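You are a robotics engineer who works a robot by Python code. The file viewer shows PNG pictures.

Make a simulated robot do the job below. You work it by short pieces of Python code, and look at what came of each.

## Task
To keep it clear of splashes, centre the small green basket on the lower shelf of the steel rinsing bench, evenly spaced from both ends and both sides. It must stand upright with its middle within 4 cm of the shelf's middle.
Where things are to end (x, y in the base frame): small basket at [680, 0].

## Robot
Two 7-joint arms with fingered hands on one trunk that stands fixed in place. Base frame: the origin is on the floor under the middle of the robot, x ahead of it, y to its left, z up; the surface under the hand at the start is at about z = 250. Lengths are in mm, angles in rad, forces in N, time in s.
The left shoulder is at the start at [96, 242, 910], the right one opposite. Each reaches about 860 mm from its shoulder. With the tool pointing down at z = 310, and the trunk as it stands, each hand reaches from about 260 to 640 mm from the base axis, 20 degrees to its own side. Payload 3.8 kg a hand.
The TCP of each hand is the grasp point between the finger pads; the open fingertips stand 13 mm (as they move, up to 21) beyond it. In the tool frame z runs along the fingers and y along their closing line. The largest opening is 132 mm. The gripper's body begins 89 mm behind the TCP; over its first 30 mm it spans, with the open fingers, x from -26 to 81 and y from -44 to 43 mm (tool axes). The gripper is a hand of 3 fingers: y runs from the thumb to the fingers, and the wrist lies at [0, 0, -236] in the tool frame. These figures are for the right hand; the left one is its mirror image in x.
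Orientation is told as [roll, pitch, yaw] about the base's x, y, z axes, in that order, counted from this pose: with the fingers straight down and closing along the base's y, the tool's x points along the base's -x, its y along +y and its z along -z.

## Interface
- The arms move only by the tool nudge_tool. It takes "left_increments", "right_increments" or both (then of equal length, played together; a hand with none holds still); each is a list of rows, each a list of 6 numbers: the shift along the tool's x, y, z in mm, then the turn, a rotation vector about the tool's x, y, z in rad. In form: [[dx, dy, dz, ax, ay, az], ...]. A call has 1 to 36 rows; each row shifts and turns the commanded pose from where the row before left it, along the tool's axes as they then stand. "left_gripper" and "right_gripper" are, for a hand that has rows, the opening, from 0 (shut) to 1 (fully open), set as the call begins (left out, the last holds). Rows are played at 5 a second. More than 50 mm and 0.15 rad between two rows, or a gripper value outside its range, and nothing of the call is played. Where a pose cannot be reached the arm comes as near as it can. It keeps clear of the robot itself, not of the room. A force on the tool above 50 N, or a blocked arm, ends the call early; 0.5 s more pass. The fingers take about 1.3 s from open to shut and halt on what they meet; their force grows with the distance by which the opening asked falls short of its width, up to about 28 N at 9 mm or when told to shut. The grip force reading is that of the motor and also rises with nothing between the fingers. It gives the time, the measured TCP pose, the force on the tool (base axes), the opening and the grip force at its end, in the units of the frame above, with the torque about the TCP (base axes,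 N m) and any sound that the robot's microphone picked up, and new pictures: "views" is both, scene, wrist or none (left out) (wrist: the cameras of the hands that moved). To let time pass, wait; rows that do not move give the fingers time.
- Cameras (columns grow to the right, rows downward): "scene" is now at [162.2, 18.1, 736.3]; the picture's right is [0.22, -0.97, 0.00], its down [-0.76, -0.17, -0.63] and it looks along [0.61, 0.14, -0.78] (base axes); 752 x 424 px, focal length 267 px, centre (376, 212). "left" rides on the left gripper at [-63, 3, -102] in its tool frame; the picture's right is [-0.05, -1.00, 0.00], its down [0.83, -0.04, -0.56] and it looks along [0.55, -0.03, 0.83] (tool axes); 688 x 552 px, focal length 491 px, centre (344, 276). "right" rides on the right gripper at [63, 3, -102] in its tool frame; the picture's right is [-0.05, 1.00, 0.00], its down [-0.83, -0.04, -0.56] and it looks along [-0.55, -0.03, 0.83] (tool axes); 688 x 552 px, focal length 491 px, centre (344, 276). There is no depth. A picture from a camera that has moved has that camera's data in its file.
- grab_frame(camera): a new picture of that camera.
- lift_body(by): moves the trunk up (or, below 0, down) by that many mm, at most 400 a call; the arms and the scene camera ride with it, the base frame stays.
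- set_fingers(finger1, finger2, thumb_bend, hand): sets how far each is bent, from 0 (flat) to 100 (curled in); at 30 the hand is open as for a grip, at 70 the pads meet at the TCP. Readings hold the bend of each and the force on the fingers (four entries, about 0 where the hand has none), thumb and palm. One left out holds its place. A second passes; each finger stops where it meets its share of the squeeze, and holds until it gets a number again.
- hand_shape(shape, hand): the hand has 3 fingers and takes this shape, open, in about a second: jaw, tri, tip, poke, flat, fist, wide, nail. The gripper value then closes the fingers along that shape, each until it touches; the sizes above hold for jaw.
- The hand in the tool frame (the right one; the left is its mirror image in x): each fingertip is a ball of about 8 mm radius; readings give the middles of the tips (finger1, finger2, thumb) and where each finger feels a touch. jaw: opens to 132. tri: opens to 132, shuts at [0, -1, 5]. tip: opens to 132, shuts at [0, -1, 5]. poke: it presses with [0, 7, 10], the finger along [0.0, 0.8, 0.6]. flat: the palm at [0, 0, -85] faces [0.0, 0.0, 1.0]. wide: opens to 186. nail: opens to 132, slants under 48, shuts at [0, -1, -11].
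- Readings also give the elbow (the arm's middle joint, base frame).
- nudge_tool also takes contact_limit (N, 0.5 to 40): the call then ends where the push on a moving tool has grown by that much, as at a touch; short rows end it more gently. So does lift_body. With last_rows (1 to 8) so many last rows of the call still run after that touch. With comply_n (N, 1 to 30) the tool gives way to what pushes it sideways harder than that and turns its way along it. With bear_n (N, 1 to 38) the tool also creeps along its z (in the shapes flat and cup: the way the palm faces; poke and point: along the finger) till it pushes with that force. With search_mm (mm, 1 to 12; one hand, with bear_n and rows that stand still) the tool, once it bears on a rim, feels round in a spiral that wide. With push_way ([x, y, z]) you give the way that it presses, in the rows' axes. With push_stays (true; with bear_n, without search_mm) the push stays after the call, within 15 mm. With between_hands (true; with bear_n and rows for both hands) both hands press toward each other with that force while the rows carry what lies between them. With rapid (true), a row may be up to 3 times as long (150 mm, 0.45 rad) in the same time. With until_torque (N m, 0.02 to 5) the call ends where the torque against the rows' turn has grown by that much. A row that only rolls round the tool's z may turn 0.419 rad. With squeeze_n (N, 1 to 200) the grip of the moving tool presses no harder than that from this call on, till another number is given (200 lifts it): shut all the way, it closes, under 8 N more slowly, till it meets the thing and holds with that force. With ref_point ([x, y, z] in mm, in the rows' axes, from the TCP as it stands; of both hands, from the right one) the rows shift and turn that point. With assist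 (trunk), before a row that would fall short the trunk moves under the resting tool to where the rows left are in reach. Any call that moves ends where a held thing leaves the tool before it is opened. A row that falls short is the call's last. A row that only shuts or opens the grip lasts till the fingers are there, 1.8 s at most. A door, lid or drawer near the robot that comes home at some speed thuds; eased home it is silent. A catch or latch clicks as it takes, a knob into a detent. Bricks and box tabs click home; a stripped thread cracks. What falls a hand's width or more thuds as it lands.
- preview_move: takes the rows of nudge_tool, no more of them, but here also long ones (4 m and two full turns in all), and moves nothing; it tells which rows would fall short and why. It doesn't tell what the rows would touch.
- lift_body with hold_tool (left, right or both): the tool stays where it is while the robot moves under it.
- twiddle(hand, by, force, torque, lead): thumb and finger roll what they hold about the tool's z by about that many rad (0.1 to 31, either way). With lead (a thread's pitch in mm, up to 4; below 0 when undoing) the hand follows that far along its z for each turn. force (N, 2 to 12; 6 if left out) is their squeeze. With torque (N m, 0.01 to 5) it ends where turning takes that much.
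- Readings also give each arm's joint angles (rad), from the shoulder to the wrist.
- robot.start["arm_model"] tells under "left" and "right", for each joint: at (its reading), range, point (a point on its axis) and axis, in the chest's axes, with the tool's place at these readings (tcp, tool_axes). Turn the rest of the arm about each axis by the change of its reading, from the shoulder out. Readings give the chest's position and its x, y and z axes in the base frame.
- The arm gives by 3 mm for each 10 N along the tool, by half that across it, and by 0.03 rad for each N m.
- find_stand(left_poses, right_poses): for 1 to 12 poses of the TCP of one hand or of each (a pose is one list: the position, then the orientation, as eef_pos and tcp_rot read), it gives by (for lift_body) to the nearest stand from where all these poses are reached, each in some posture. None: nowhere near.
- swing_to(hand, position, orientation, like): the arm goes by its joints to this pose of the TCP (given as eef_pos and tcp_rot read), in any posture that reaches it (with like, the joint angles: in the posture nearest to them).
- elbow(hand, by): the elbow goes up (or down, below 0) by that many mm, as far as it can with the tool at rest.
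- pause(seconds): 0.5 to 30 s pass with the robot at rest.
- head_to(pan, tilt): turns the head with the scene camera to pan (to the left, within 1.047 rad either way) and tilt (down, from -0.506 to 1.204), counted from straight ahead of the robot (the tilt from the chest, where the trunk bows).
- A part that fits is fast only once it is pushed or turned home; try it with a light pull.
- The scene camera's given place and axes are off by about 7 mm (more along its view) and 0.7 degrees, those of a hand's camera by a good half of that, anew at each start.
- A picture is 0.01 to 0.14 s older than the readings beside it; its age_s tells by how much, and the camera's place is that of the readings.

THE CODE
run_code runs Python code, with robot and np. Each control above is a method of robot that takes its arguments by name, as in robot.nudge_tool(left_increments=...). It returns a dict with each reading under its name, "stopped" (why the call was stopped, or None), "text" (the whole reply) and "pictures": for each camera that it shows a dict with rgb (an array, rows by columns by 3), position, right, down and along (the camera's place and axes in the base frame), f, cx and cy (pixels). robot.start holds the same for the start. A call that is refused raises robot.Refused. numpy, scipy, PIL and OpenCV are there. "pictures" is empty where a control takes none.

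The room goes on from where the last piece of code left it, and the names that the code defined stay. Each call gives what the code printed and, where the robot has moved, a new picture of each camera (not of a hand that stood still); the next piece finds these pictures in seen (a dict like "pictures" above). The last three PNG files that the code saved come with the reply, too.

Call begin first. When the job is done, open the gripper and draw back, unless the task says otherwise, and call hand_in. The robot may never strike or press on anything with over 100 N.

Request:
begin()

```text
The code runs in /workdir/runs/start0.
time: 0.0
left_eef_pos: [351.6, 264.3, 499.5]
left_tcp_rot: [0.0, 0.001, 0.0]
left_force: [0.1, 0.3, 0.8]
left_ft_torque: [-0.02, -0.01, -0.01]
left_opening: 132.0
left_grasp_force: 0.0
left_shape: jaw
left_bend: [30.0, 30.0, 30.0]
left_finger forces: [0.0, 0.0, 0.0, 0.1, 0.0, 0.1]
left_fingertips: [[-12.1, 73.4, 5.7], [11.9, 74.4, 5.3], [0.4, -74.3, 3.6]]
left_joint angles: [0.524, 0.602, -0.075, 2.292, 0.585, -2.011, 2.164]
left_elbow: [113.5, 407.0, 631.9]
right_eef_pos: [301.6, -42.1, 506.6]
right_tcp_rot: [0.0, -0.001, -0.001]
right_force: [0.2, 0.6, 0.1]
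right_ft_torque: [0.02, -0.03, 0.02]
right_opening: 132.0
right_grasp_force: 0.2
right_shape: jaw
right_bend: [30.0, 30.0, 30.0]
right_finger forces: [0.1, 0.0, 0.0, 0.0, 0.1, 0.1]
right_fingertips: [[11.5, 74.6, 5.4], [-12.5, 73.3, 4.6], [-0.6, -74.7, 3.7]]
right_joint angles: [1.065, 0.501, -0.958, 2.241, 0.641, -2.005, -0.073]
right_elbow: [262.8, -321.7, 638.1]
trunk travel left (down, up): [-219.0, 262.0]
chest position: [70.2, -0.1, 925.3]
chest axes: [[0.7982, 0.0, -0.6024], [0.0, 1.0, 0.0], [0.6024, 0.0, 0.7982]]
head pan, tilt: [0.225, 0.892]
at 0 s; pictures: scene, right, left
```

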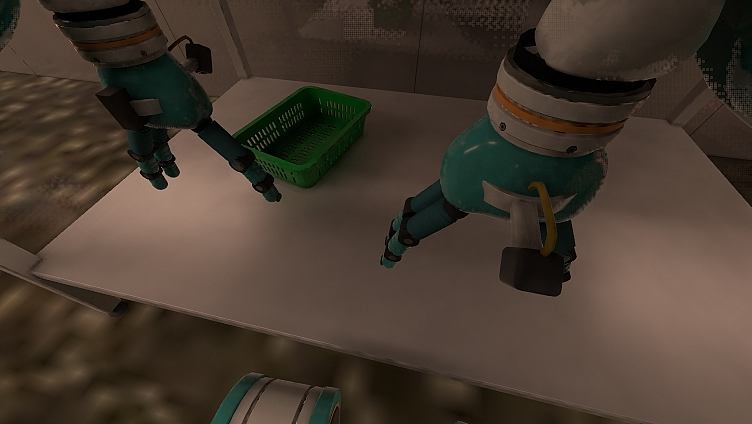

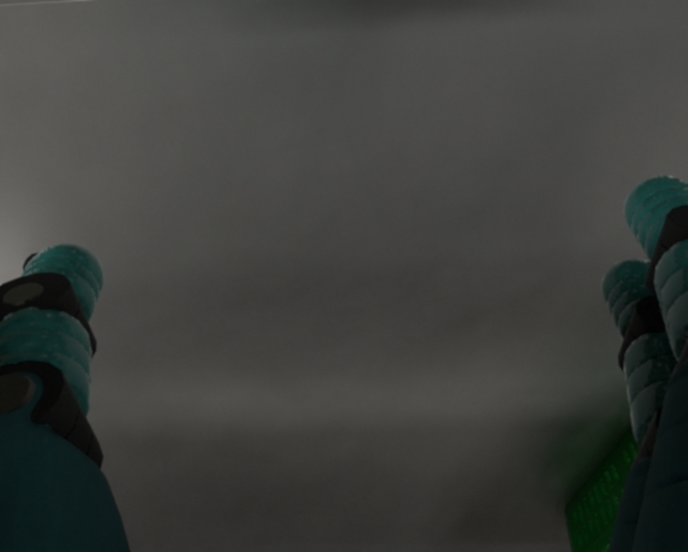

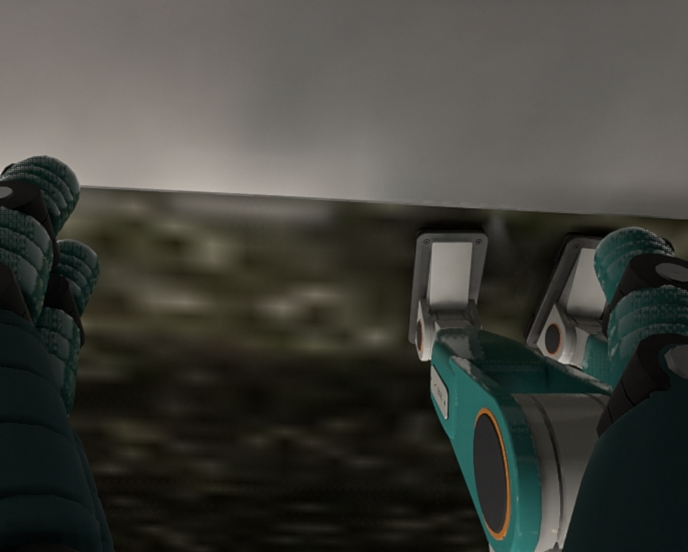

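```python
from PIL import Image
import json
s=robot.start
print(s.keys())
print(s['arm_model'])
for k,v in s['pictures'].items():
    print(k,{a:b for a,b in v.items() if a!='rgb'})
def save(p,name,gain=1.0,scale=2,gamma=0.7):
    a=p['rgb'].astype(float)/255
    a=np.clip((a*gain)**gamma,0,1)
    im=Image.fromarray((a*255).astype(np.uint8))
    im=im.resize((im.width*scale,im.height*scale),Image.LANCZOS)
    im.save(name)
P0=s['pictures']['scene']
save(P0,'s0.png',1.3)
r=robot.head_to(pan=0,tilt=0.3)
P1=r['pictures']['scene']; save(P1,'s1.png',1.3)
print({a:b for a,b in P1.items() if a!='rgb'})
r=robot.head_to(pan=0,tilt=-0.3)
P2=r['pictures']['scene']; save(P2,'s2.png',1.3)
print({a:b for a,b in P2.items() if a!='rgb'})
```

```text
dict_keys(['stopped', 'text', 'time', 'left_eef_pos', 'left_tcp_rot', 'left_force', 'left_ft_torque', 'left_opening', 'left_grasp_force', 'left_shape', 'left_bend', 'left_finger forces', 'left_fingertips', 'left_joint angles', 'left_elbow', 'right_eef_pos', 'right_tcp_rot', 'right_force', 'right_ft_torque', 'right_opening', 'right_grasp_force', 'right_shape', 'right_bend', 'right_finger forces', 'right_fingertips', 'right_joint angles', 'right_elbow', 'trunk travel left (down, up)', 'chest position', 'chest axes', 'head pan, tilt', 'pictures', 'arm_model'])
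{'left': {'at': [0.5229, 0.60214, -0.0747, 2.29127, 0.58434, -2.00975, 2.16438], 'range': [[-1.15192, 2.96706], [-0.40143, 2.56563], [-2.56563, 2.56563], [0.03491, 2.51327], [-2.86234, 2.86234], [-2.00713, 2.00713], [-3.00197, 3.00197]], 'point': [[20.0, 173.9, 0.0], [30.2, 242.1, 2.6], [76.3, 293.2, -65.3], [209.8, 406.4, -210.9], [270.1, 365.8, -142.6], [339.6, 263.4, 17.5], [372.7, 263.4, -26.4]], 'axis': [[0.0, -0.9553, -0.2955], [0.8663, -0.1476, 0.4771], [-0.4768, -0.5288, 0.7022], [0.0836, -0.8225, -0.5626], [-0.343, 0.5063, -0.7912], [-0.4465, -0.829, -0.3369], [-0.6022, -0.0001, 0.7983]], 'slides': [False, False, False, False, False, False, False], 'tcp': [481.9, 263.4, -171.2], 'tool_axes': [[-0.7983, 0.0, -0.6022], [-0.0001, 1.0, 0.0001], [0.6022, 0.0001, -0.7983]]}, 'right': {'at': [1.06483, 0.50178, -0.95888, 2.24118, 0.64141, -2.00626, -0.07278], 'range': [[-1.15192, 2.96706], [-0.40143, 2.56563], [-2.56563, 2.56563], [0.03491, 2.51327], [-2.86234, 2.86234], [-2.00713, 2.00713], [-3.00197, 3.00197]], 'point': [[20.0, -173.9, 0.0], [37.8, -239.8, 10.0], [120.7, -271.9, -28.1], [326.6, -320.4, -112.2], [335.0, -225.6, -82.4], [294.2, -42.6, -6.3], [327.3, -42.6, -50.2]], 'axis': [[0.0, -0.9553, 0.2955], [-0.4846, -0.2585, -0.8357], [0.857, -0.3317, -0.3944], [0.296, -0.3096, 0.9036], [-0.2018, 0.9044, 0.376], [0.7957, -0.0724, 0.6013], [0.6029, -0.0001, -0.7978]], 'slides': [False, False, False, False, False, False, False], 'tcp': [436.7, -42.6, -194.9], 'tool_axes': [[-0.7978, -0.0003, -0.6029], [-0.0002, 1.0, -0.0003], [0.6029, -0.0001, -0.7978]]}}
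scene {'position': array([162.2,  18.1, 736.3]), 'right': array([ 0.2233, -0.9748,  0.    ]), 'down': array([-0.7586, -0.1738, -0.6279]), 'along': array([ 0.6121,  0.1402, -0.7783]), 'f': 266.7, 'cx': 376.0, 'cy': 212.0, 'age_s': 0.036}
right {'position': array([236.9, -37.6, 609.3]), 'right': array([5.280e-02, 9.986e-01, 7.000e-04]), 'down': array([ 0.8292, -0.0442,  0.5572]), 'along': array([ 0.5564, -0.0288, -0.8304]), 'f': 491.0, 'cx': 344.0, 'cy': 276.0, 'age_s': 0.034}
left {'position': array([414. , 267.3, 601. ]), 'right': array([ 5.160e-02, -9.987e-01,  8.000e-04]), 'down': array([-0.83  , -0.0426,  0.5561]), 'along': array([-0.5554, -0.0294, -0.8311]), 'f': 491.0, 'cx': 344.0, 'cy': 276.0, 'age_s': 0.045}
{'position': array([1.833e+02, 2.000e-01, 7.818e+02]), 'right': array([ 0.0019, -1.    ,  0.    ]), 'down': array([-3.896e-01, -7.000e-04, -9.210e-01]), 'along': array([ 0.921 ,  0.0017, -0.3896]), 'f': 266.7, 'cx': 376.0, 'cy': 212.0, 'age_s': 0.033}
{'position': array([1.833e+02, 2.000e-01, 7.818e+02]), 'right': array([ 0.0018, -1.    ,  0.    ]), 'down': array([-3.895e-01, -7.000e-04, -9.210e-01]), 'along': array([ 0.921 ,  0.0017, -0.3895]), 'f': 266.7, 'cx': 376.0, 'cy': 212.0, 'age_s': 0.033}
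at 2 s; pictures: scene, s0.png, s1.png, s2.png
```

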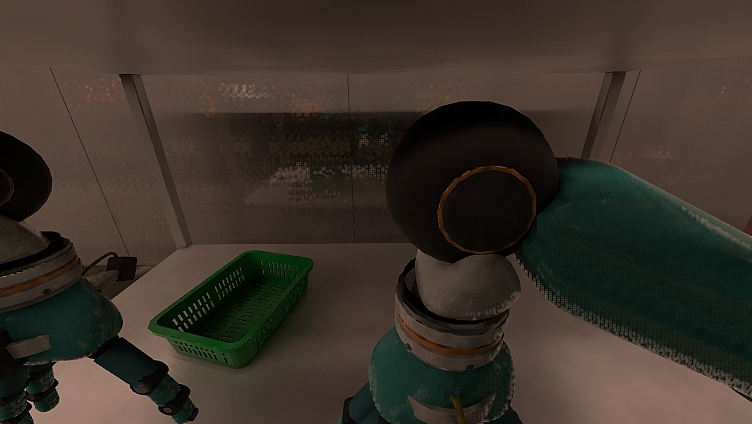

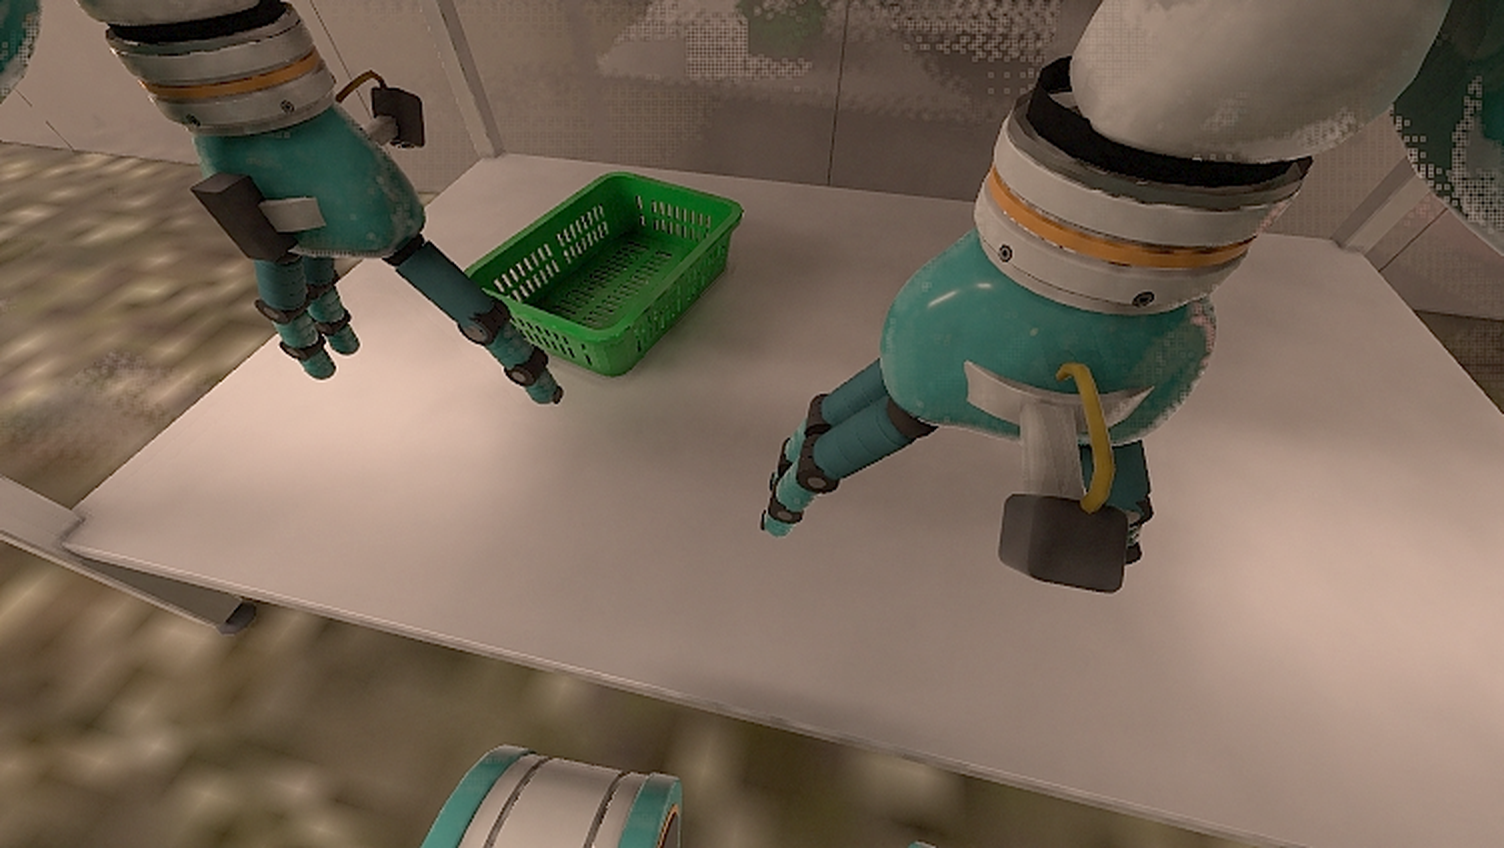

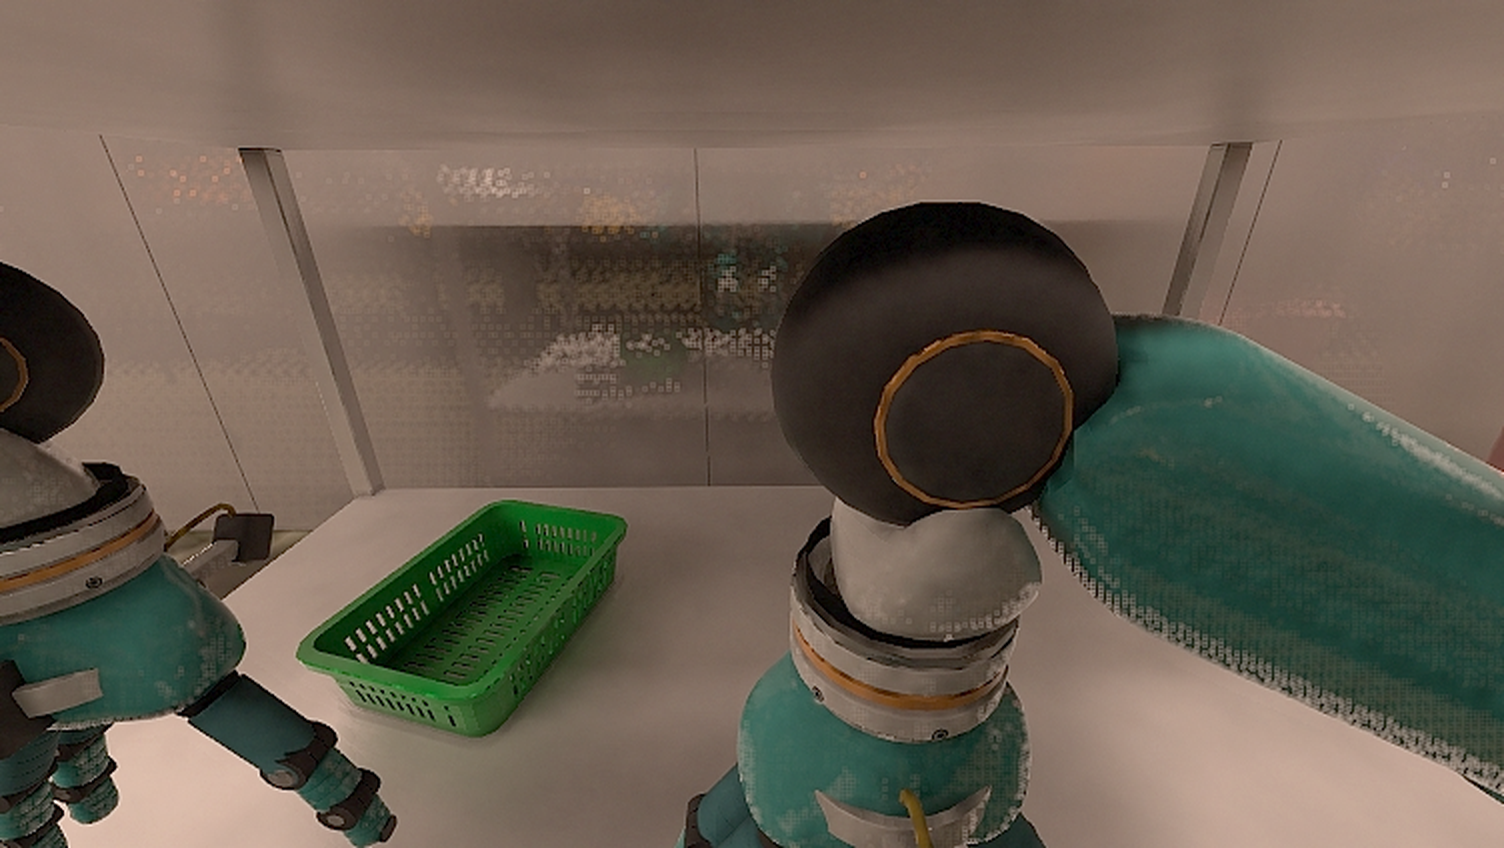

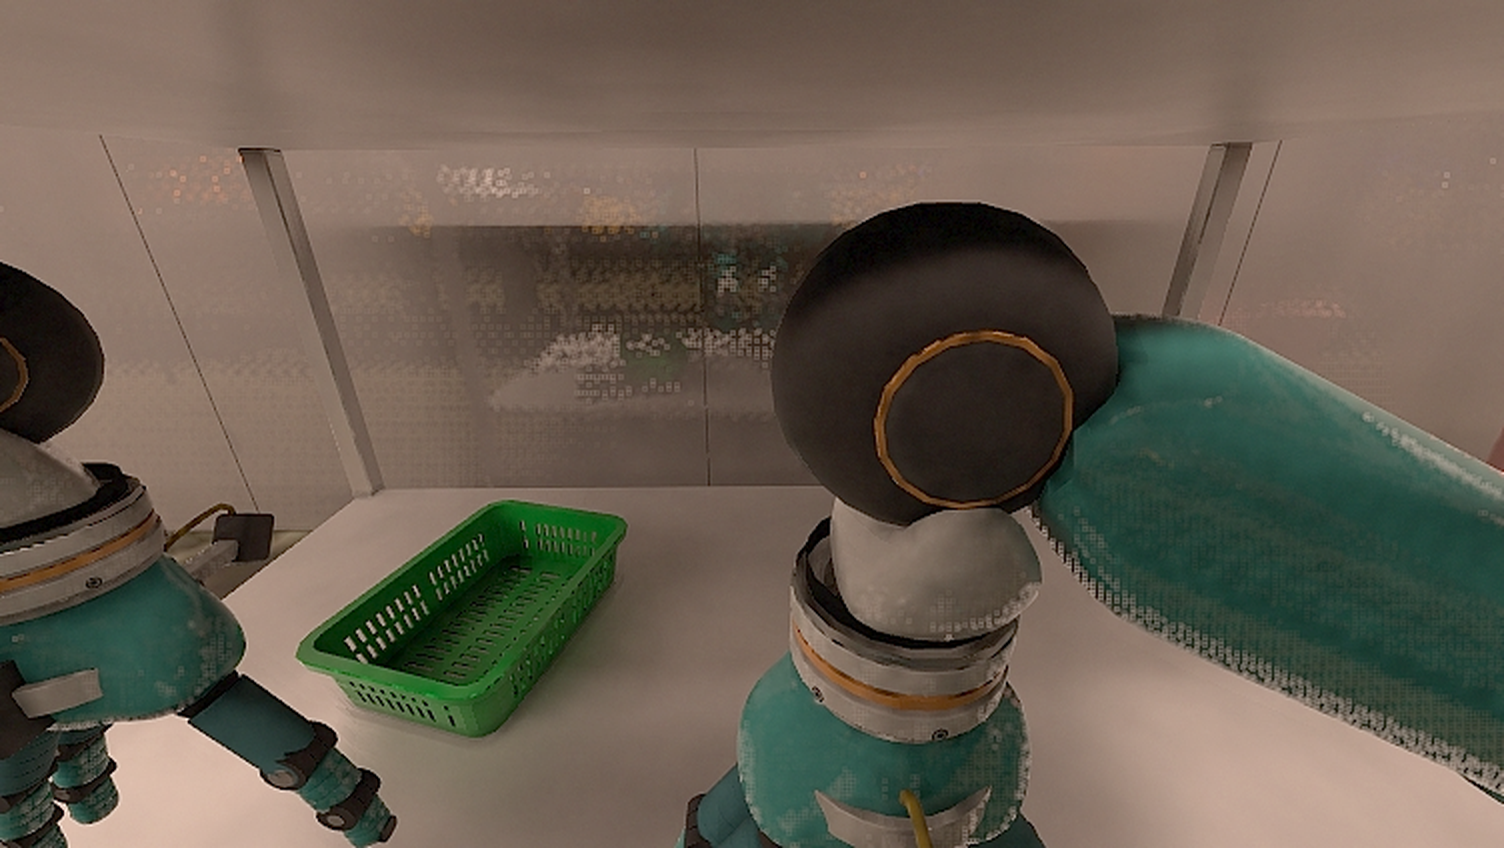

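```python
def ray(p,u,v):
    d=p['along']+p['right']*(u-p['cx'])/p['f']+p['down']*(v-p['cy'])/p['f']
    return np.array(p['position'],float),d/np.linalg.norm(d)
def hit(p,u,v,z):
    o,d=ray(p,u,v); return o+d*(z-o[2])/d[2]
def hitx(p,u,v,x):
    o,d=ray(p,u,v); return o+d*(x-o[0])/d[0]
def tri(obs):
    A=np.zeros((3,3));b=np.zeros(3)
    for p,u,v in obs:
        o,d=ray(p,u,v);M=np.eye(3)-np.outer(d,d);A+=M;b+=M@o
    return np.linalg.solve(A,b)
def proj(p,X):
    d=np.array(X,float)-p['position']
    z=d@p['along']
    return np.array([p['cx']+p['f']*(d@p['right'])/z,p['cy']+p['f']*(d@p['down'])/z])
np.set_printoptions(precision=1,suppress=True)
print('FL',hit(P0,32,273,250),'front edge',hit(P0,376,362,250),hit(P0,640,423,250))
print('BL',hit(P0,240,79,250),hit(P1,178,248,250),'BR',hit(P0,680,125,250))
print('back edge',hit(P1,354,243,250))
bl=hit(P1,184,247,250);print(bl,hitx(P1,130,74,bl[0]))
for z in (300,320,340):
    print(z,[hit(P1,u/2,v/2,z) for u,v in [(298,655),(480,700),(630,520),(500,498)]])
    print(z,[hit(P0,u/2,v/2,z) for u,v in [(460,275),(620,338),(745,205),(615,170)]])
print('bottom',hit(P1,485/2,738/2,250),hit(P0,620/2,376/2,250), hit(P1,617/2,578/2,250),hit(P0,727/2,265/2,250))
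print(r['text'])
```

```text
FL [241.6 734.3 250. ] front edge [241.9  36.3 250. ] [ 251.1 -348.9  250. ]
BL [1078.5  774.9  250. ] [1080.5  770.1  250. ] BR [1106.9 -757.2  250. ]
back edge [1120.8   90.3  250. ]
[1088.1  751.9  250. ] [1088.1  746.5  852. ]
300 [array([642. , 521.2, 300. ]), array([582.9, 284.6, 300. ]), array([921.1, 200. , 300. ]), array([989.8, 441.7, 300. ])]
300 [array([670. , 540.9, 300. ]), array([599.8, 282. , 300. ]), array([933.9, 206.2, 300. ]), array([996., 449., 300.])]
320 [array([623. , 499.5, 320. ]), array([566.3, 272.8, 320. ]), array([890.5, 191.7, 320. ]), array([956.3, 423.3, 320. ])]
320 [array([646.8, 516.9, 320. ]), array([579.8, 269.9, 320. ]), array([898.5, 197.5, 320. ]), array([957.8, 429.2, 320. ])]
340 [array([603.9, 477.9, 340. ]), array([549.8, 261. , 340. ]), array([859.8, 183.4, 340. ]), array([922.8, 405. , 340. ])]
340 [array([623.5, 492.9, 340. ]), array([559.7, 257.8, 340. ]), array([863.2, 188.9, 340. ]), array([919.6, 409.5, 340. ])]
bottom [577.5 286.6 250. ] [583.4 285.6 250. ] [838.8 206.7 250. ] [843.2 213.6 250. ]
time: 2.3
left_eef_pos: [351.6, 264.3, 499.5]
left_tcp_rot: [0.0, 0.001, 0.0]
left_force: [1.3, -0.3, 0.4]
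left_ft_torque: [0.03, 0.01, 0.01]
left_opening: 132.0
left_grasp_force: 0.0
left_shape: jaw
left_bend: [30.0, 30.0, 30.0]
left_finger forces: [0.0, 0.1, 0.0, 0.0, 0.1, 0.0]
left_fingertips: [[-12.1, 73.4, 5.7], [11.9, 74.4, 5.3], [0.4, -74.3, 3.6]]
left_joint angles: [0.524, 0.602, -0.075, 2.292, 0.585, -2.011, 2.164]
left_elbow: [113.5, 407.0, 631.9]
right_eef_pos: [301.6, -42.1, 506.6]
right_tcp_rot: [0.0, -0.001, -0.001]
right_force: [-0.2, 0.4, 0.0]
right_ft_torque: [0.04, 0.0, -0.01]
right_opening: 132.0
right_grasp_force: 0.0
right_shape: jaw
right_bend: [30.0, 30.0, 30.0]
right_finger forces: [0.0, 0.1, 0.0, 0.0, 0.0, 0.0]
right_fingertips: [[11.5, 74.6, 5.4], [-12.5, 73.3, 4.6], [-0.6, -74.7, 3.7]]
right_joint angles: [1.065, 0.501, -0.958, 2.241, 0.641, -2.005, -0.073]
right_elbow: [262.8, -321.7, 638.1]
trunk travel left (down, up): [-219.0, 262.0]
chest position: [70.3, -0.1, 925.3]
chest axes: [[0.7982, 0.0, -0.6024], [0.0, 1.0, 0.0], [0.6024, 0.0, 0.7982]]
head pan, tilt: [0.002, 0.4]
cut short: leg 1
at 2 s; pictures: none, as the robot has not moved
```

```python
r=robot.head_to(pan=1.04,tilt=0.4)
P3=r['pictures']['scene']; save(P3,'s1.png',1.3)
print({a:b for a,b in P3.items() if a!='rgb'}, r['head pan, tilt'])
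r=robot.head_to(pan=-1.04,tilt=0.4)
P4=r['pictures']['scene']; save(P4,'s2.png',1.3)
print({a:b for a,b in P4.items() if a!='rgb'}, r['head pan, tilt'])
r=robot.head_to(pan=0.5,tilt=0.6)
P5=r['pictures']['scene']; save(P5,'s3.png',1.3)
print(r['text'])
```

```text
{'position': array([165.9,  56.5, 781.8]), 'right': array([ 0.6, -0.8,  0. ]), 'down': array([-0.3, -0.2, -0.9]), 'along': array([ 0.8,  0.5, -0.4]), 'f': 266.7, 'cx': 376.0, 'cy': 212.0, 'age_s': 0.034} [0.599, 0.4]
{'position': array([165.9, -56.5, 781.8]), 'right': array([-0.6, -0.8,  0. ]), 'down': array([-0.3,  0.2, -0.9]), 'along': array([ 0.8, -0.5, -0.4]), 'f': 266.7, 'cx': 376.0, 'cy': 212.0, 'age_s': 0.034} [-0.6, 0.4]
time: 7.3
left_eef_pos: [351.6, 264.3, 499.5]
left_tcp_rot: [0.0, 0.001, 0.0]
left_force: [-0.4, -0.8, -0.2]
left_ft_torque: [-0.01, -0.01, -0.01]
left_opening: 132.0
left_grasp_force: 0.1
left_shape: jaw
left_bend: [30.0, 30.0, 30.0]
left_finger forces: [0.1, 0.1, 0.1, 0.0, 0.1, 0.0]
left_fingertips: [[-12.1, 73.4, 5.7], [11.9, 74.4, 5.3], [0.4, -74.3, 3.6]]
left_joint angles: [0.524, 0.602, -0.075, 2.292, 0.585, -2.011, 2.164]
left_elbow: [113.5, 407.0, 631.9]
right_eef_pos: [301.6, -42.1, 506.6]
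right_tcp_rot: [0.0, -0.001, -0.001]
right_force: [-0.4, -0.1, 0.7]
right_ft_torque: [-0.03, 0.0, 0.01]
right_opening: 132.0
right_grasp_force: 0.1
right_shape: jaw
right_bend: [30.0, 30.0, 30.0]
right_finger forces: [0.0, 0.1, 0.0, 0.0, 0.0, 0.0]
right_fingertips: [[11.5, 74.6, 5.4], [-12.5, 73.3, 4.6], [-0.6, -74.7, 3.7]]
right_joint angles: [1.065, 0.501, -0.958, 2.241, 0.641, -2.005, -0.073]
right_elbow: [262.8, -321.7, 638.1]
trunk travel left (down, up): [-219.0, 262.0]
chest position: [70.3, -0.1, 925.3]
chest axes: [[0.7982, 0.0, -0.6024], [0.0, 1.0, 0.0], [0.6024, 0.0, 0.7982]]
head pan, tilt: [0.497, 0.6]
at 7 s; pictures: scene, s1.png, s2.png, s3.png
```

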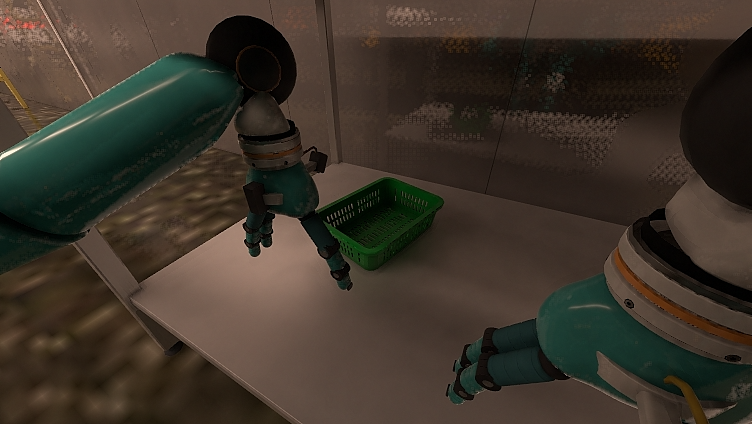

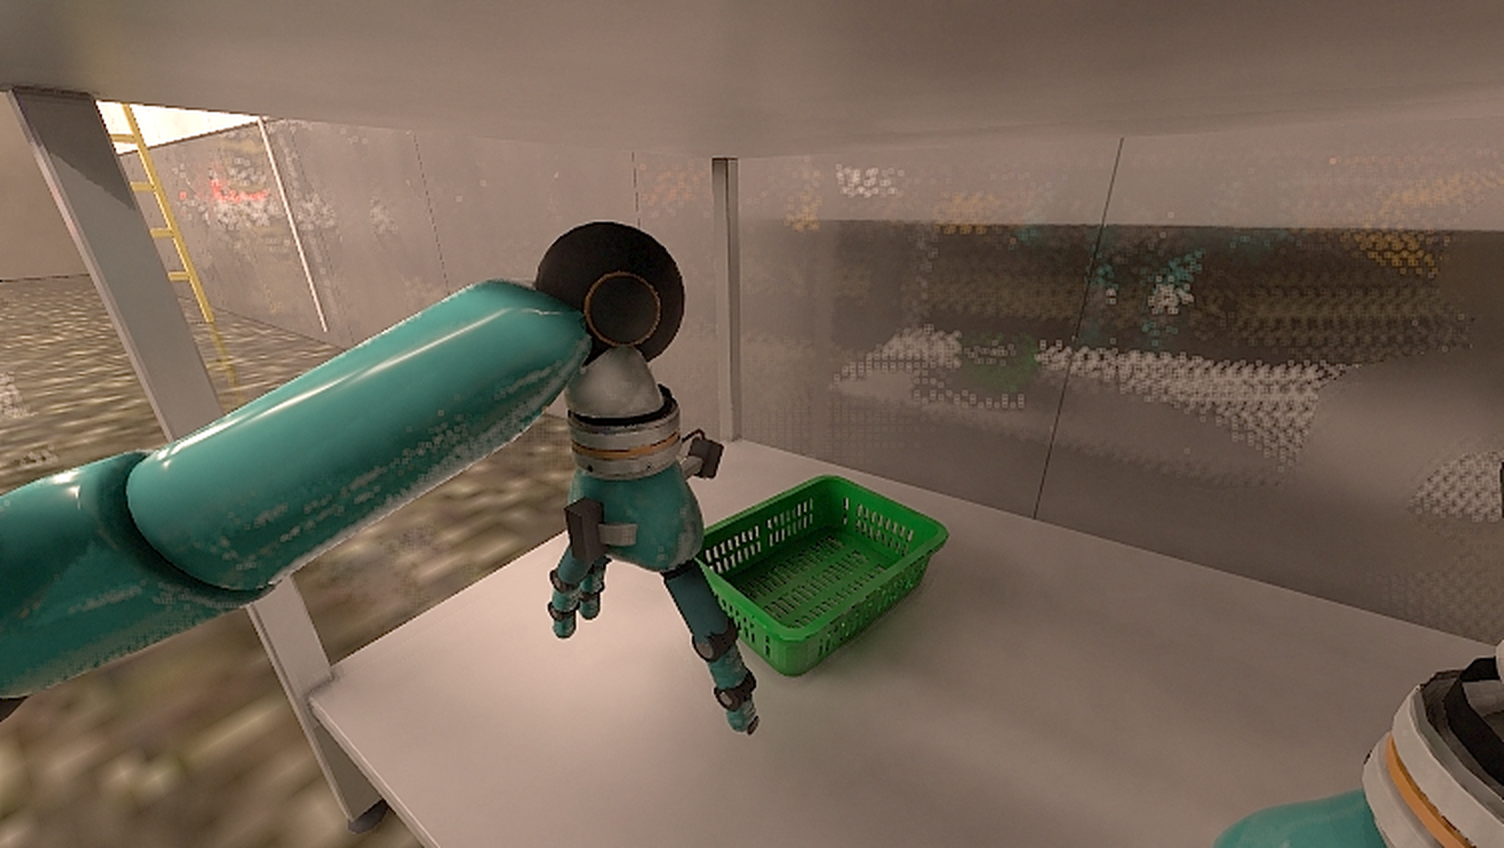

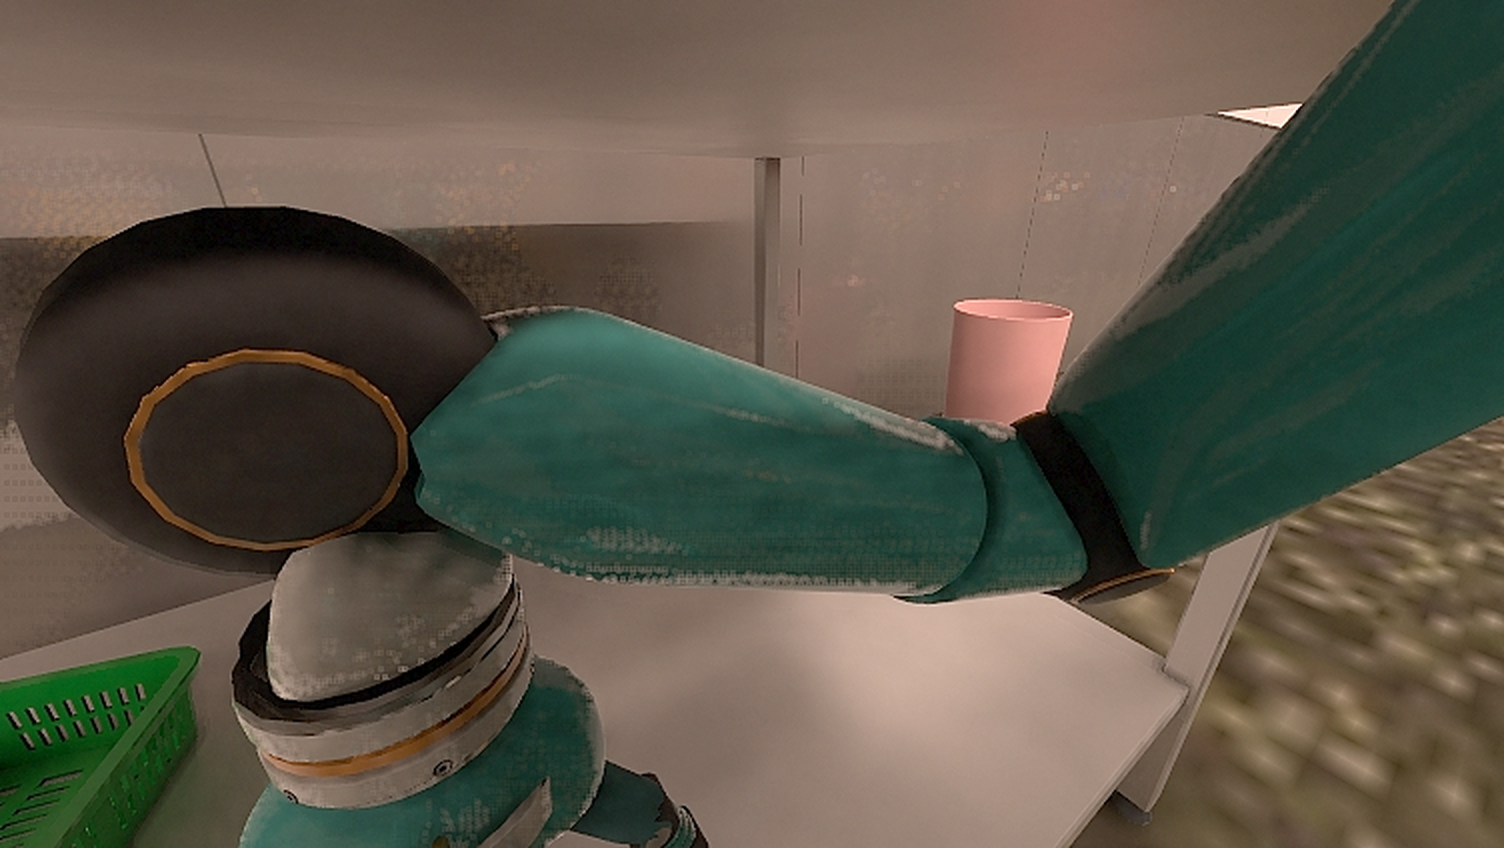

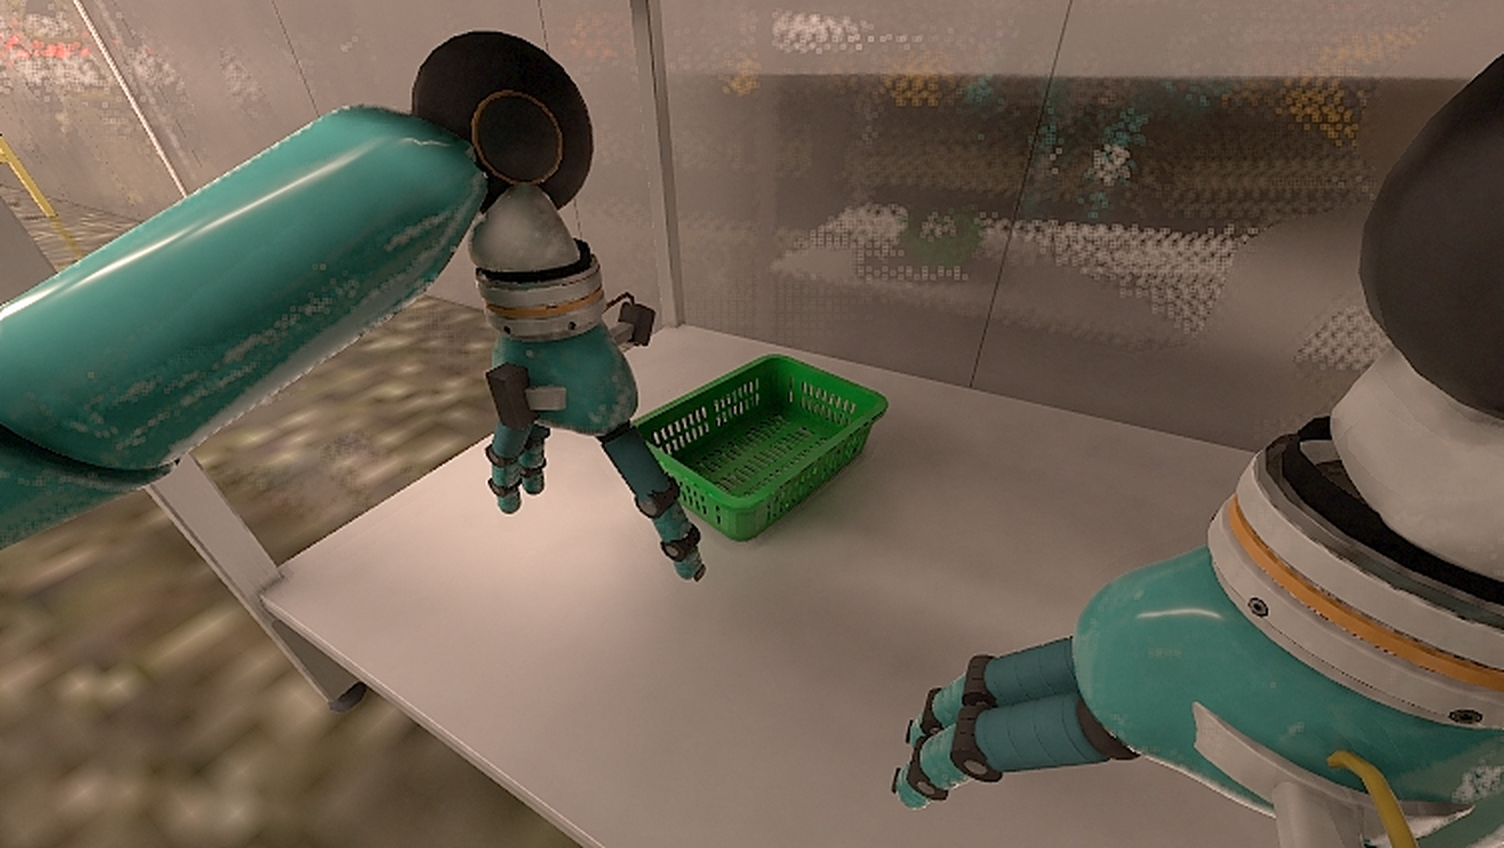

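```python
from scipy.spatial.transform import Rotation as Rot
from scipy.optimize import least_squares
np.set_printoptions(precision=3,suppress=True)
def hity(p,u,v,y):
    o,d=ray(p,u,v); return o+d*(y-o[1])/d[1]
a=hit(P3,310/2,702/2,250); print('FL',a, hit(P3,332/2,680/2,250))
print('leg top',hity(P3,10/2,92/2,a[1]),hity(P3,92/2,96/2,a[1]))
print('FR',hit(P4,1188/2,688/2,250),hit(P4,1163/2,668/2,250))
print('front leg foot',hit(P3,365/2,828/2,0),hit(P4,1135/2,820/2,0))
AM=s['arm_model']
R0=np.diag([-1.,1,-1])
def rpy2R(e): return Rot.from_euler('xyz',e).as_matrix()@R0
def R2rpy(R): return Rot.from_matrix(R@R0.T).as_euler('xyz')
def fk(h,q,st):
    m=AM[h]; C=np.array(st['chest axes']).T; c=np.array(st['chest position'])
    R=np.eye(3);t=np.zeros(3);pts=[]
    for i in range(7):
        p=np.array(m['point'][i]);ax=np.array(m['axis'][i]);ax=ax/np.linalg.norm(ax)
        pts.append(c+C@(R@p+t))
        Ri=Rot.from_rotvec(ax*(q[i]-m['at'][i])).as_matrix()
        t=t+R@(p-Ri@p);R=R@Ri
    return c+C@(R@np.array(m['tcp'])+t), C@R@np.array(m['tool_axes']).T, np.array(pts)
st=r
for h in ('left','right'):
    p,R,pts=fk(h,st[h+'_joint angles'],st); print(h,p,R2rpy(R)); print(pts)
print('left cam proj',proj(P0,[414,267,601])*2, proj(P3,[414,267,601])*2)
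print('near block',tri([(P0,235/2,212/2),(P3,585/2,530/2),(P5,508/2,395/2)]))
print('far block',tri([(P0,398/2,117/2),(P3,705/2,457/2),(P5,637/2,323/2),(P1,243/2,537/2)]))
for t in (0.2,0.5,0.8):
    R=Rot.from_euler('z',-0.25).as_matrix()@Rot.from_euler('y',-t).as_matrix()@Rot.from_euler('z',-np.pi/2).as_matrix()@R0
    print(t,robot.find_stand(left_poses=[[585,372,310,*R2rpy(R)],[530,40,310,*R2rpy(R)]])['text'])
```

```text
FL [242.705 722.72  250.   ] [269.576 737.167 250.   ]
leg top [230.959 722.72  849.622] [269.449 722.72  852.08 ]
FR [ 253.892 -739.558  250.   ] [ 282.896 -748.679  250.   ]
front leg foot [243.386 741.336   0.   ] [ 250.657 -748.047    0.   ]
left [351.915 262.963 498.737] [-0.     0.    -0.002]
[[ 86.264 173.8   913.252]
 [ 95.994 241.997 909.18 ]
 [ 91.985 293.07  827.19 ]
 [111.062 406.193 630.529]
 [200.276 365.526 648.875]
 [351.98  263.043 735.079]
 [351.961 263.024 680.099]]
right [301.779 -42.057 506.893] [ 0.002 -0.001 -0.   ]
[[  86.264 -174.     913.252]
 [ 106.499 -239.899  910.513]
 [ 149.726 -271.926  830.137]
 [ 263.442 -320.258  638.949]
 [ 288.142 -225.489  657.773]
 [ 301.492  -42.579  743.275]
 [ 301.504  -42.458  688.295]]
left cam proj [414.191 153.392] [702.924 482.563]
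near block [304.171 252.902 628.824]
far block [416.327 266.839 619.309]
0.2 by: -200.0
0.5 by: -100.0
0.8 by: -100.0
at 7 s; pictures: scene
```

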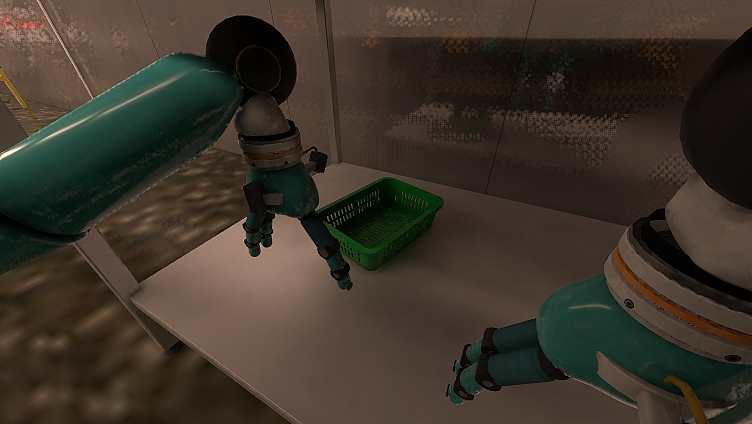

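```python
def Rz(a): return Rot.from_euler('z',a).as_matrix()
def Ry(a): return Rot.from_euler('y',a).as_matrix()
def Rx(a): return Rot.from_euler('x',a).as_matrix()
def edge_clear(pts,ex=225,ez=850):
    # distance of upper-arm/forearm axes to the bench top (x>ex, z>ez)
    out=[]
    for a,b in ((pts[2],pts[3]),(pts[3],pts[5])):
        L=a+np.linspace(0,1,30)[:,None]*(b-a)
        out.append(np.hypot(np.maximum(ex-L[:,0],0),np.maximum(ez-L[:,2],0)).min())
    return np.array(out)
def ik(h,p,R,q0,st,w=0.5):
    rg=np.array(AM[h]['range'])
    q0=np.clip(q0,rg[:,0]+1e-3,rg[:,1]-1e-3)
    def f(q):
        pp,RR,pts=fk(h,q,st)
        return np.r_[pp-p,300*Rot.from_matrix(RR@R.T).as_rotvec(),w*(q-q0)]
    o=least_squares(f,q0,bounds=(rg[:,0],rg[:,1]))
    return o.x,np.linalg.norm(o.fun[:6])
for h in ('left','right'): print(h,edge_clear(fk(h,st[h+'_joint angles'],st)[2]))
def cur(st,h): return np.array(st[h+'_eef_pos']),rpy2R(st[h+'_tcp_rot'])
def rows_to(p0,Ra,p1,Rb,step=30,astep=0.1,n=None):
    rv=Rot.from_matrix(Ra.T@Rb).as_rotvec()
    if n is None: n=max(1,int(np.ceil(np.linalg.norm(p1-p0)/step)),int(np.ceil(np.linalg.norm(rv)/astep)))
    rows=[];R=Ra.copy();dR=Rot.from_rotvec(rv/n).as_matrix()
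    for i in range(n):
        rows.append([float(x) for x in np.r_[R.T@(p1-p0)/n,rv/n]]);R=R@dR
    return rows
for t in (0.3,0.5,0.7,0.9):
  for p,yaw in (([585,372,310],-0.25),([525,0,320],0),([530,40,320],-0.25)):
    R=Rz(yaw)@Ry(-t)@Rz(-np.pi/2)@R0
    q,e=ik('left',np.array(p),R,np.array(st['left_joint angles'])*[1,1,1,1,1,1,0.3],st)
    pts=fk('left',q,st)[2]
    print(t,p,'err %.1f'%e,q,pts[3].round(),edge_clear(pts))
  R=Rz(-0.25)@Ry(-t)@Rz(-np.pi/2)@R0
  print(robot.preview_move(left_increments=rows_to(*cur(st,'left'),np.array([585,372,310.]),R))['text'])
```

```text
left [134.957 114.921]
right [ 74.866 106.725]
0.3 [585, 372, 310] err 0.0 [ 0.936  0.605 -0.113  0.966  0.677 -0.969 -0.271] [241. 377. 650.] [ 86.086 199.849]
0.3 [525, 0, 320] err 0.0 [ 1.054  0.072 -0.552  1.107 -0.001 -1.207  0.815] [240. 195. 619.] [ 88.426 230.85 ]
0.3 [530, 40, 320] err 0.0 [ 0.997  0.195 -0.528  1.223  0.143 -1.171  0.487] [234. 239. 613.] [ 91.977 236.98 ]
every row is in reach
left fingertips at the last pose, as now bent (base frame): [[652.0, 342.0, 327.0], [658.0, 365.0, 327.0], [517.0, 389.0, 284.0]]
0.5 [585, 372, 310] err 0.0 [ 0.808  0.608 -0.088  1.067  0.753 -0.751 -0.323] [202. 389. 639.] [102.516 212.112]
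0.5 [525, 0, 320] err 0.0 [ 0.955  0.091 -0.628  1.194 -0.214 -1.083  0.958] [211. 208. 606.] [ 99.574 244.53 ]
0.5 [530, 40, 320] err 0.0 [ 0.88   0.22  -0.56   1.324 -0.02  -0.985  0.578] [199. 256. 601.] [105.038 250.811]
every row is in reach
left fingertips at the last pose, as now bent (base frame): [[648.0, 343.0, 341.0], [654.0, 366.0, 341.0], [524.0, 387.0, 270.0]]
0.7 [585, 372, 310] err 0.0 [ 0.722  0.6   -0.086  1.074  0.938 -0.497 -0.496] [175. 393. 633.] [113.238 222.91 ]
0.7 [525, 0, 320] err 0.0 [ 0.893  0.11  -0.72   1.199 -0.471 -0.963  1.179] [192. 217. 599.] [106.027 253.274]
0.7 [530, 40, 320] err 0.0 [ 0.776  0.213 -0.562  1.345 -0.249 -0.762  0.699] [165. 262. 592.] [116.785 264.446]
every row is in reach
left fingertips at the last pose, as now bent (base frame): [[640.0, 344.0, 353.0], [646.0, 367.0, 353.0], [532.0, 384.0, 258.0]]
0.9 [585, 372, 310] err 0.0 [ 0.709  0.361  0.332  0.992  1.24  -0.518 -1.231] [159. 336. 605.] [120.917 253.658]
0.9 [525, 0, 320] err 0.0 [ 0.904  0.147 -0.893  1.123 -0.74  -0.926  1.539] [194. 225. 599.] [103.923 252.929]
0.9 [530, 40, 320] err 0.0 [ 0.675  0.137 -0.473  1.286 -0.603 -0.491  0.864] [129. 247. 587.] [129.565 280.363]
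every row is in reach
left fingertips at the last pose, as now bent (base frame): [[630.0, 347.0, 365.0], [636.0, 370.0, 365.0], [543.0, 382.0, 249.0]]
at 7 s; pictures: scene
```

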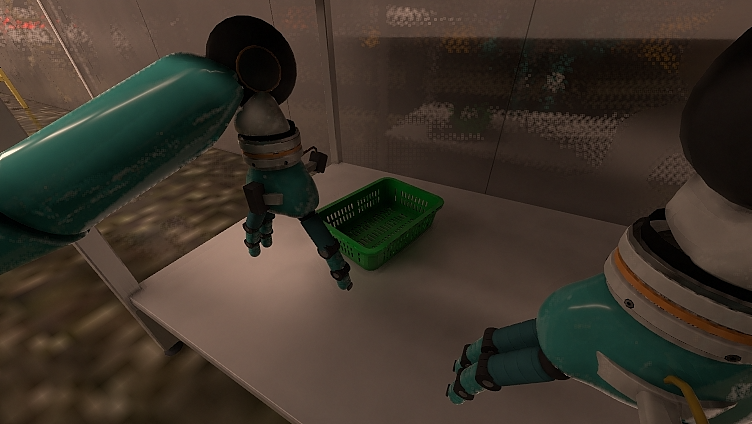

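```python
def brief(st,h):
    pts=fk(h,st[h+'_joint angles'],st)[2]
    print(h,'t',st['time'],'pos',st[h+'_eef_pos'],'rot',st[h+'_tcp_rot'],'F',st[h+'_force'],'T',st[h+'_ft_torque'],'open',st[h+'_opening'],'gf',st[h+'_grasp_force'],'elb',st[h+'_elbow'],'clr',edge_clear(pts).round(),'chest',st['chest position'],'stop',st['stopped'])
    return edge_clear(pts).min()
CMD={h:cur(st,h) for h in ('left','right')}
def go(h,p,R=None,step=25,astep=0.08,chunk=3,minclr=68,views=None,**kw):
    global st
    p0,Ra=CMD[h]
    if R is None: R=Ra
    p=np.array(p,float)
    rows=rows_to(p0,Ra,p,R,step,astep)
    for i in range(0,len(rows),chunk):
        part=rows[i:i+chunk]
        k=dict(kw); k[h+'_increments']=part
        if views and i+chunk>=len(rows): k['views']=views
        st=robot.nudge_tool(**k)
        pp,RR=CMD[h]
        for row in part:
            pp=pp+RR@np.array(row[:3]);RR=RR@Rot.from_rotvec(row[3:]).as_matrix()
        CMD[h]=(pp,RR)
        c=brief(st,h)
        if st['stopped']:
            CMD[h]=cur(st,h); print(st['text']); return False
        if c<minclr: print('low clearance'); return False
    return True
ok=go('right',[310,-130,450],chunk=2)
if ok: ok=go('right',[330,-330,420],chunk=3)
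st=robot.head_to(pan=0.3,tilt=0.65)
P6=st['pictures']['scene']; save(P6,'s1.png',1.3)
```

```text
right t 8.0 pos [303.3, -79.4, 485.4] rot [0.0, -0.003, -0.001] F [0.3, 0.8, 0.4] T [0.02, 0.03, 0.0] open 132.0 gf 0.0 elb [271.5, -370.5, 663.1] clr [ 66. 129.] chest [70.2, -0.1, 925.3] stop None
low clearance
at 9 s; pictures: scene, right, s1.png
```

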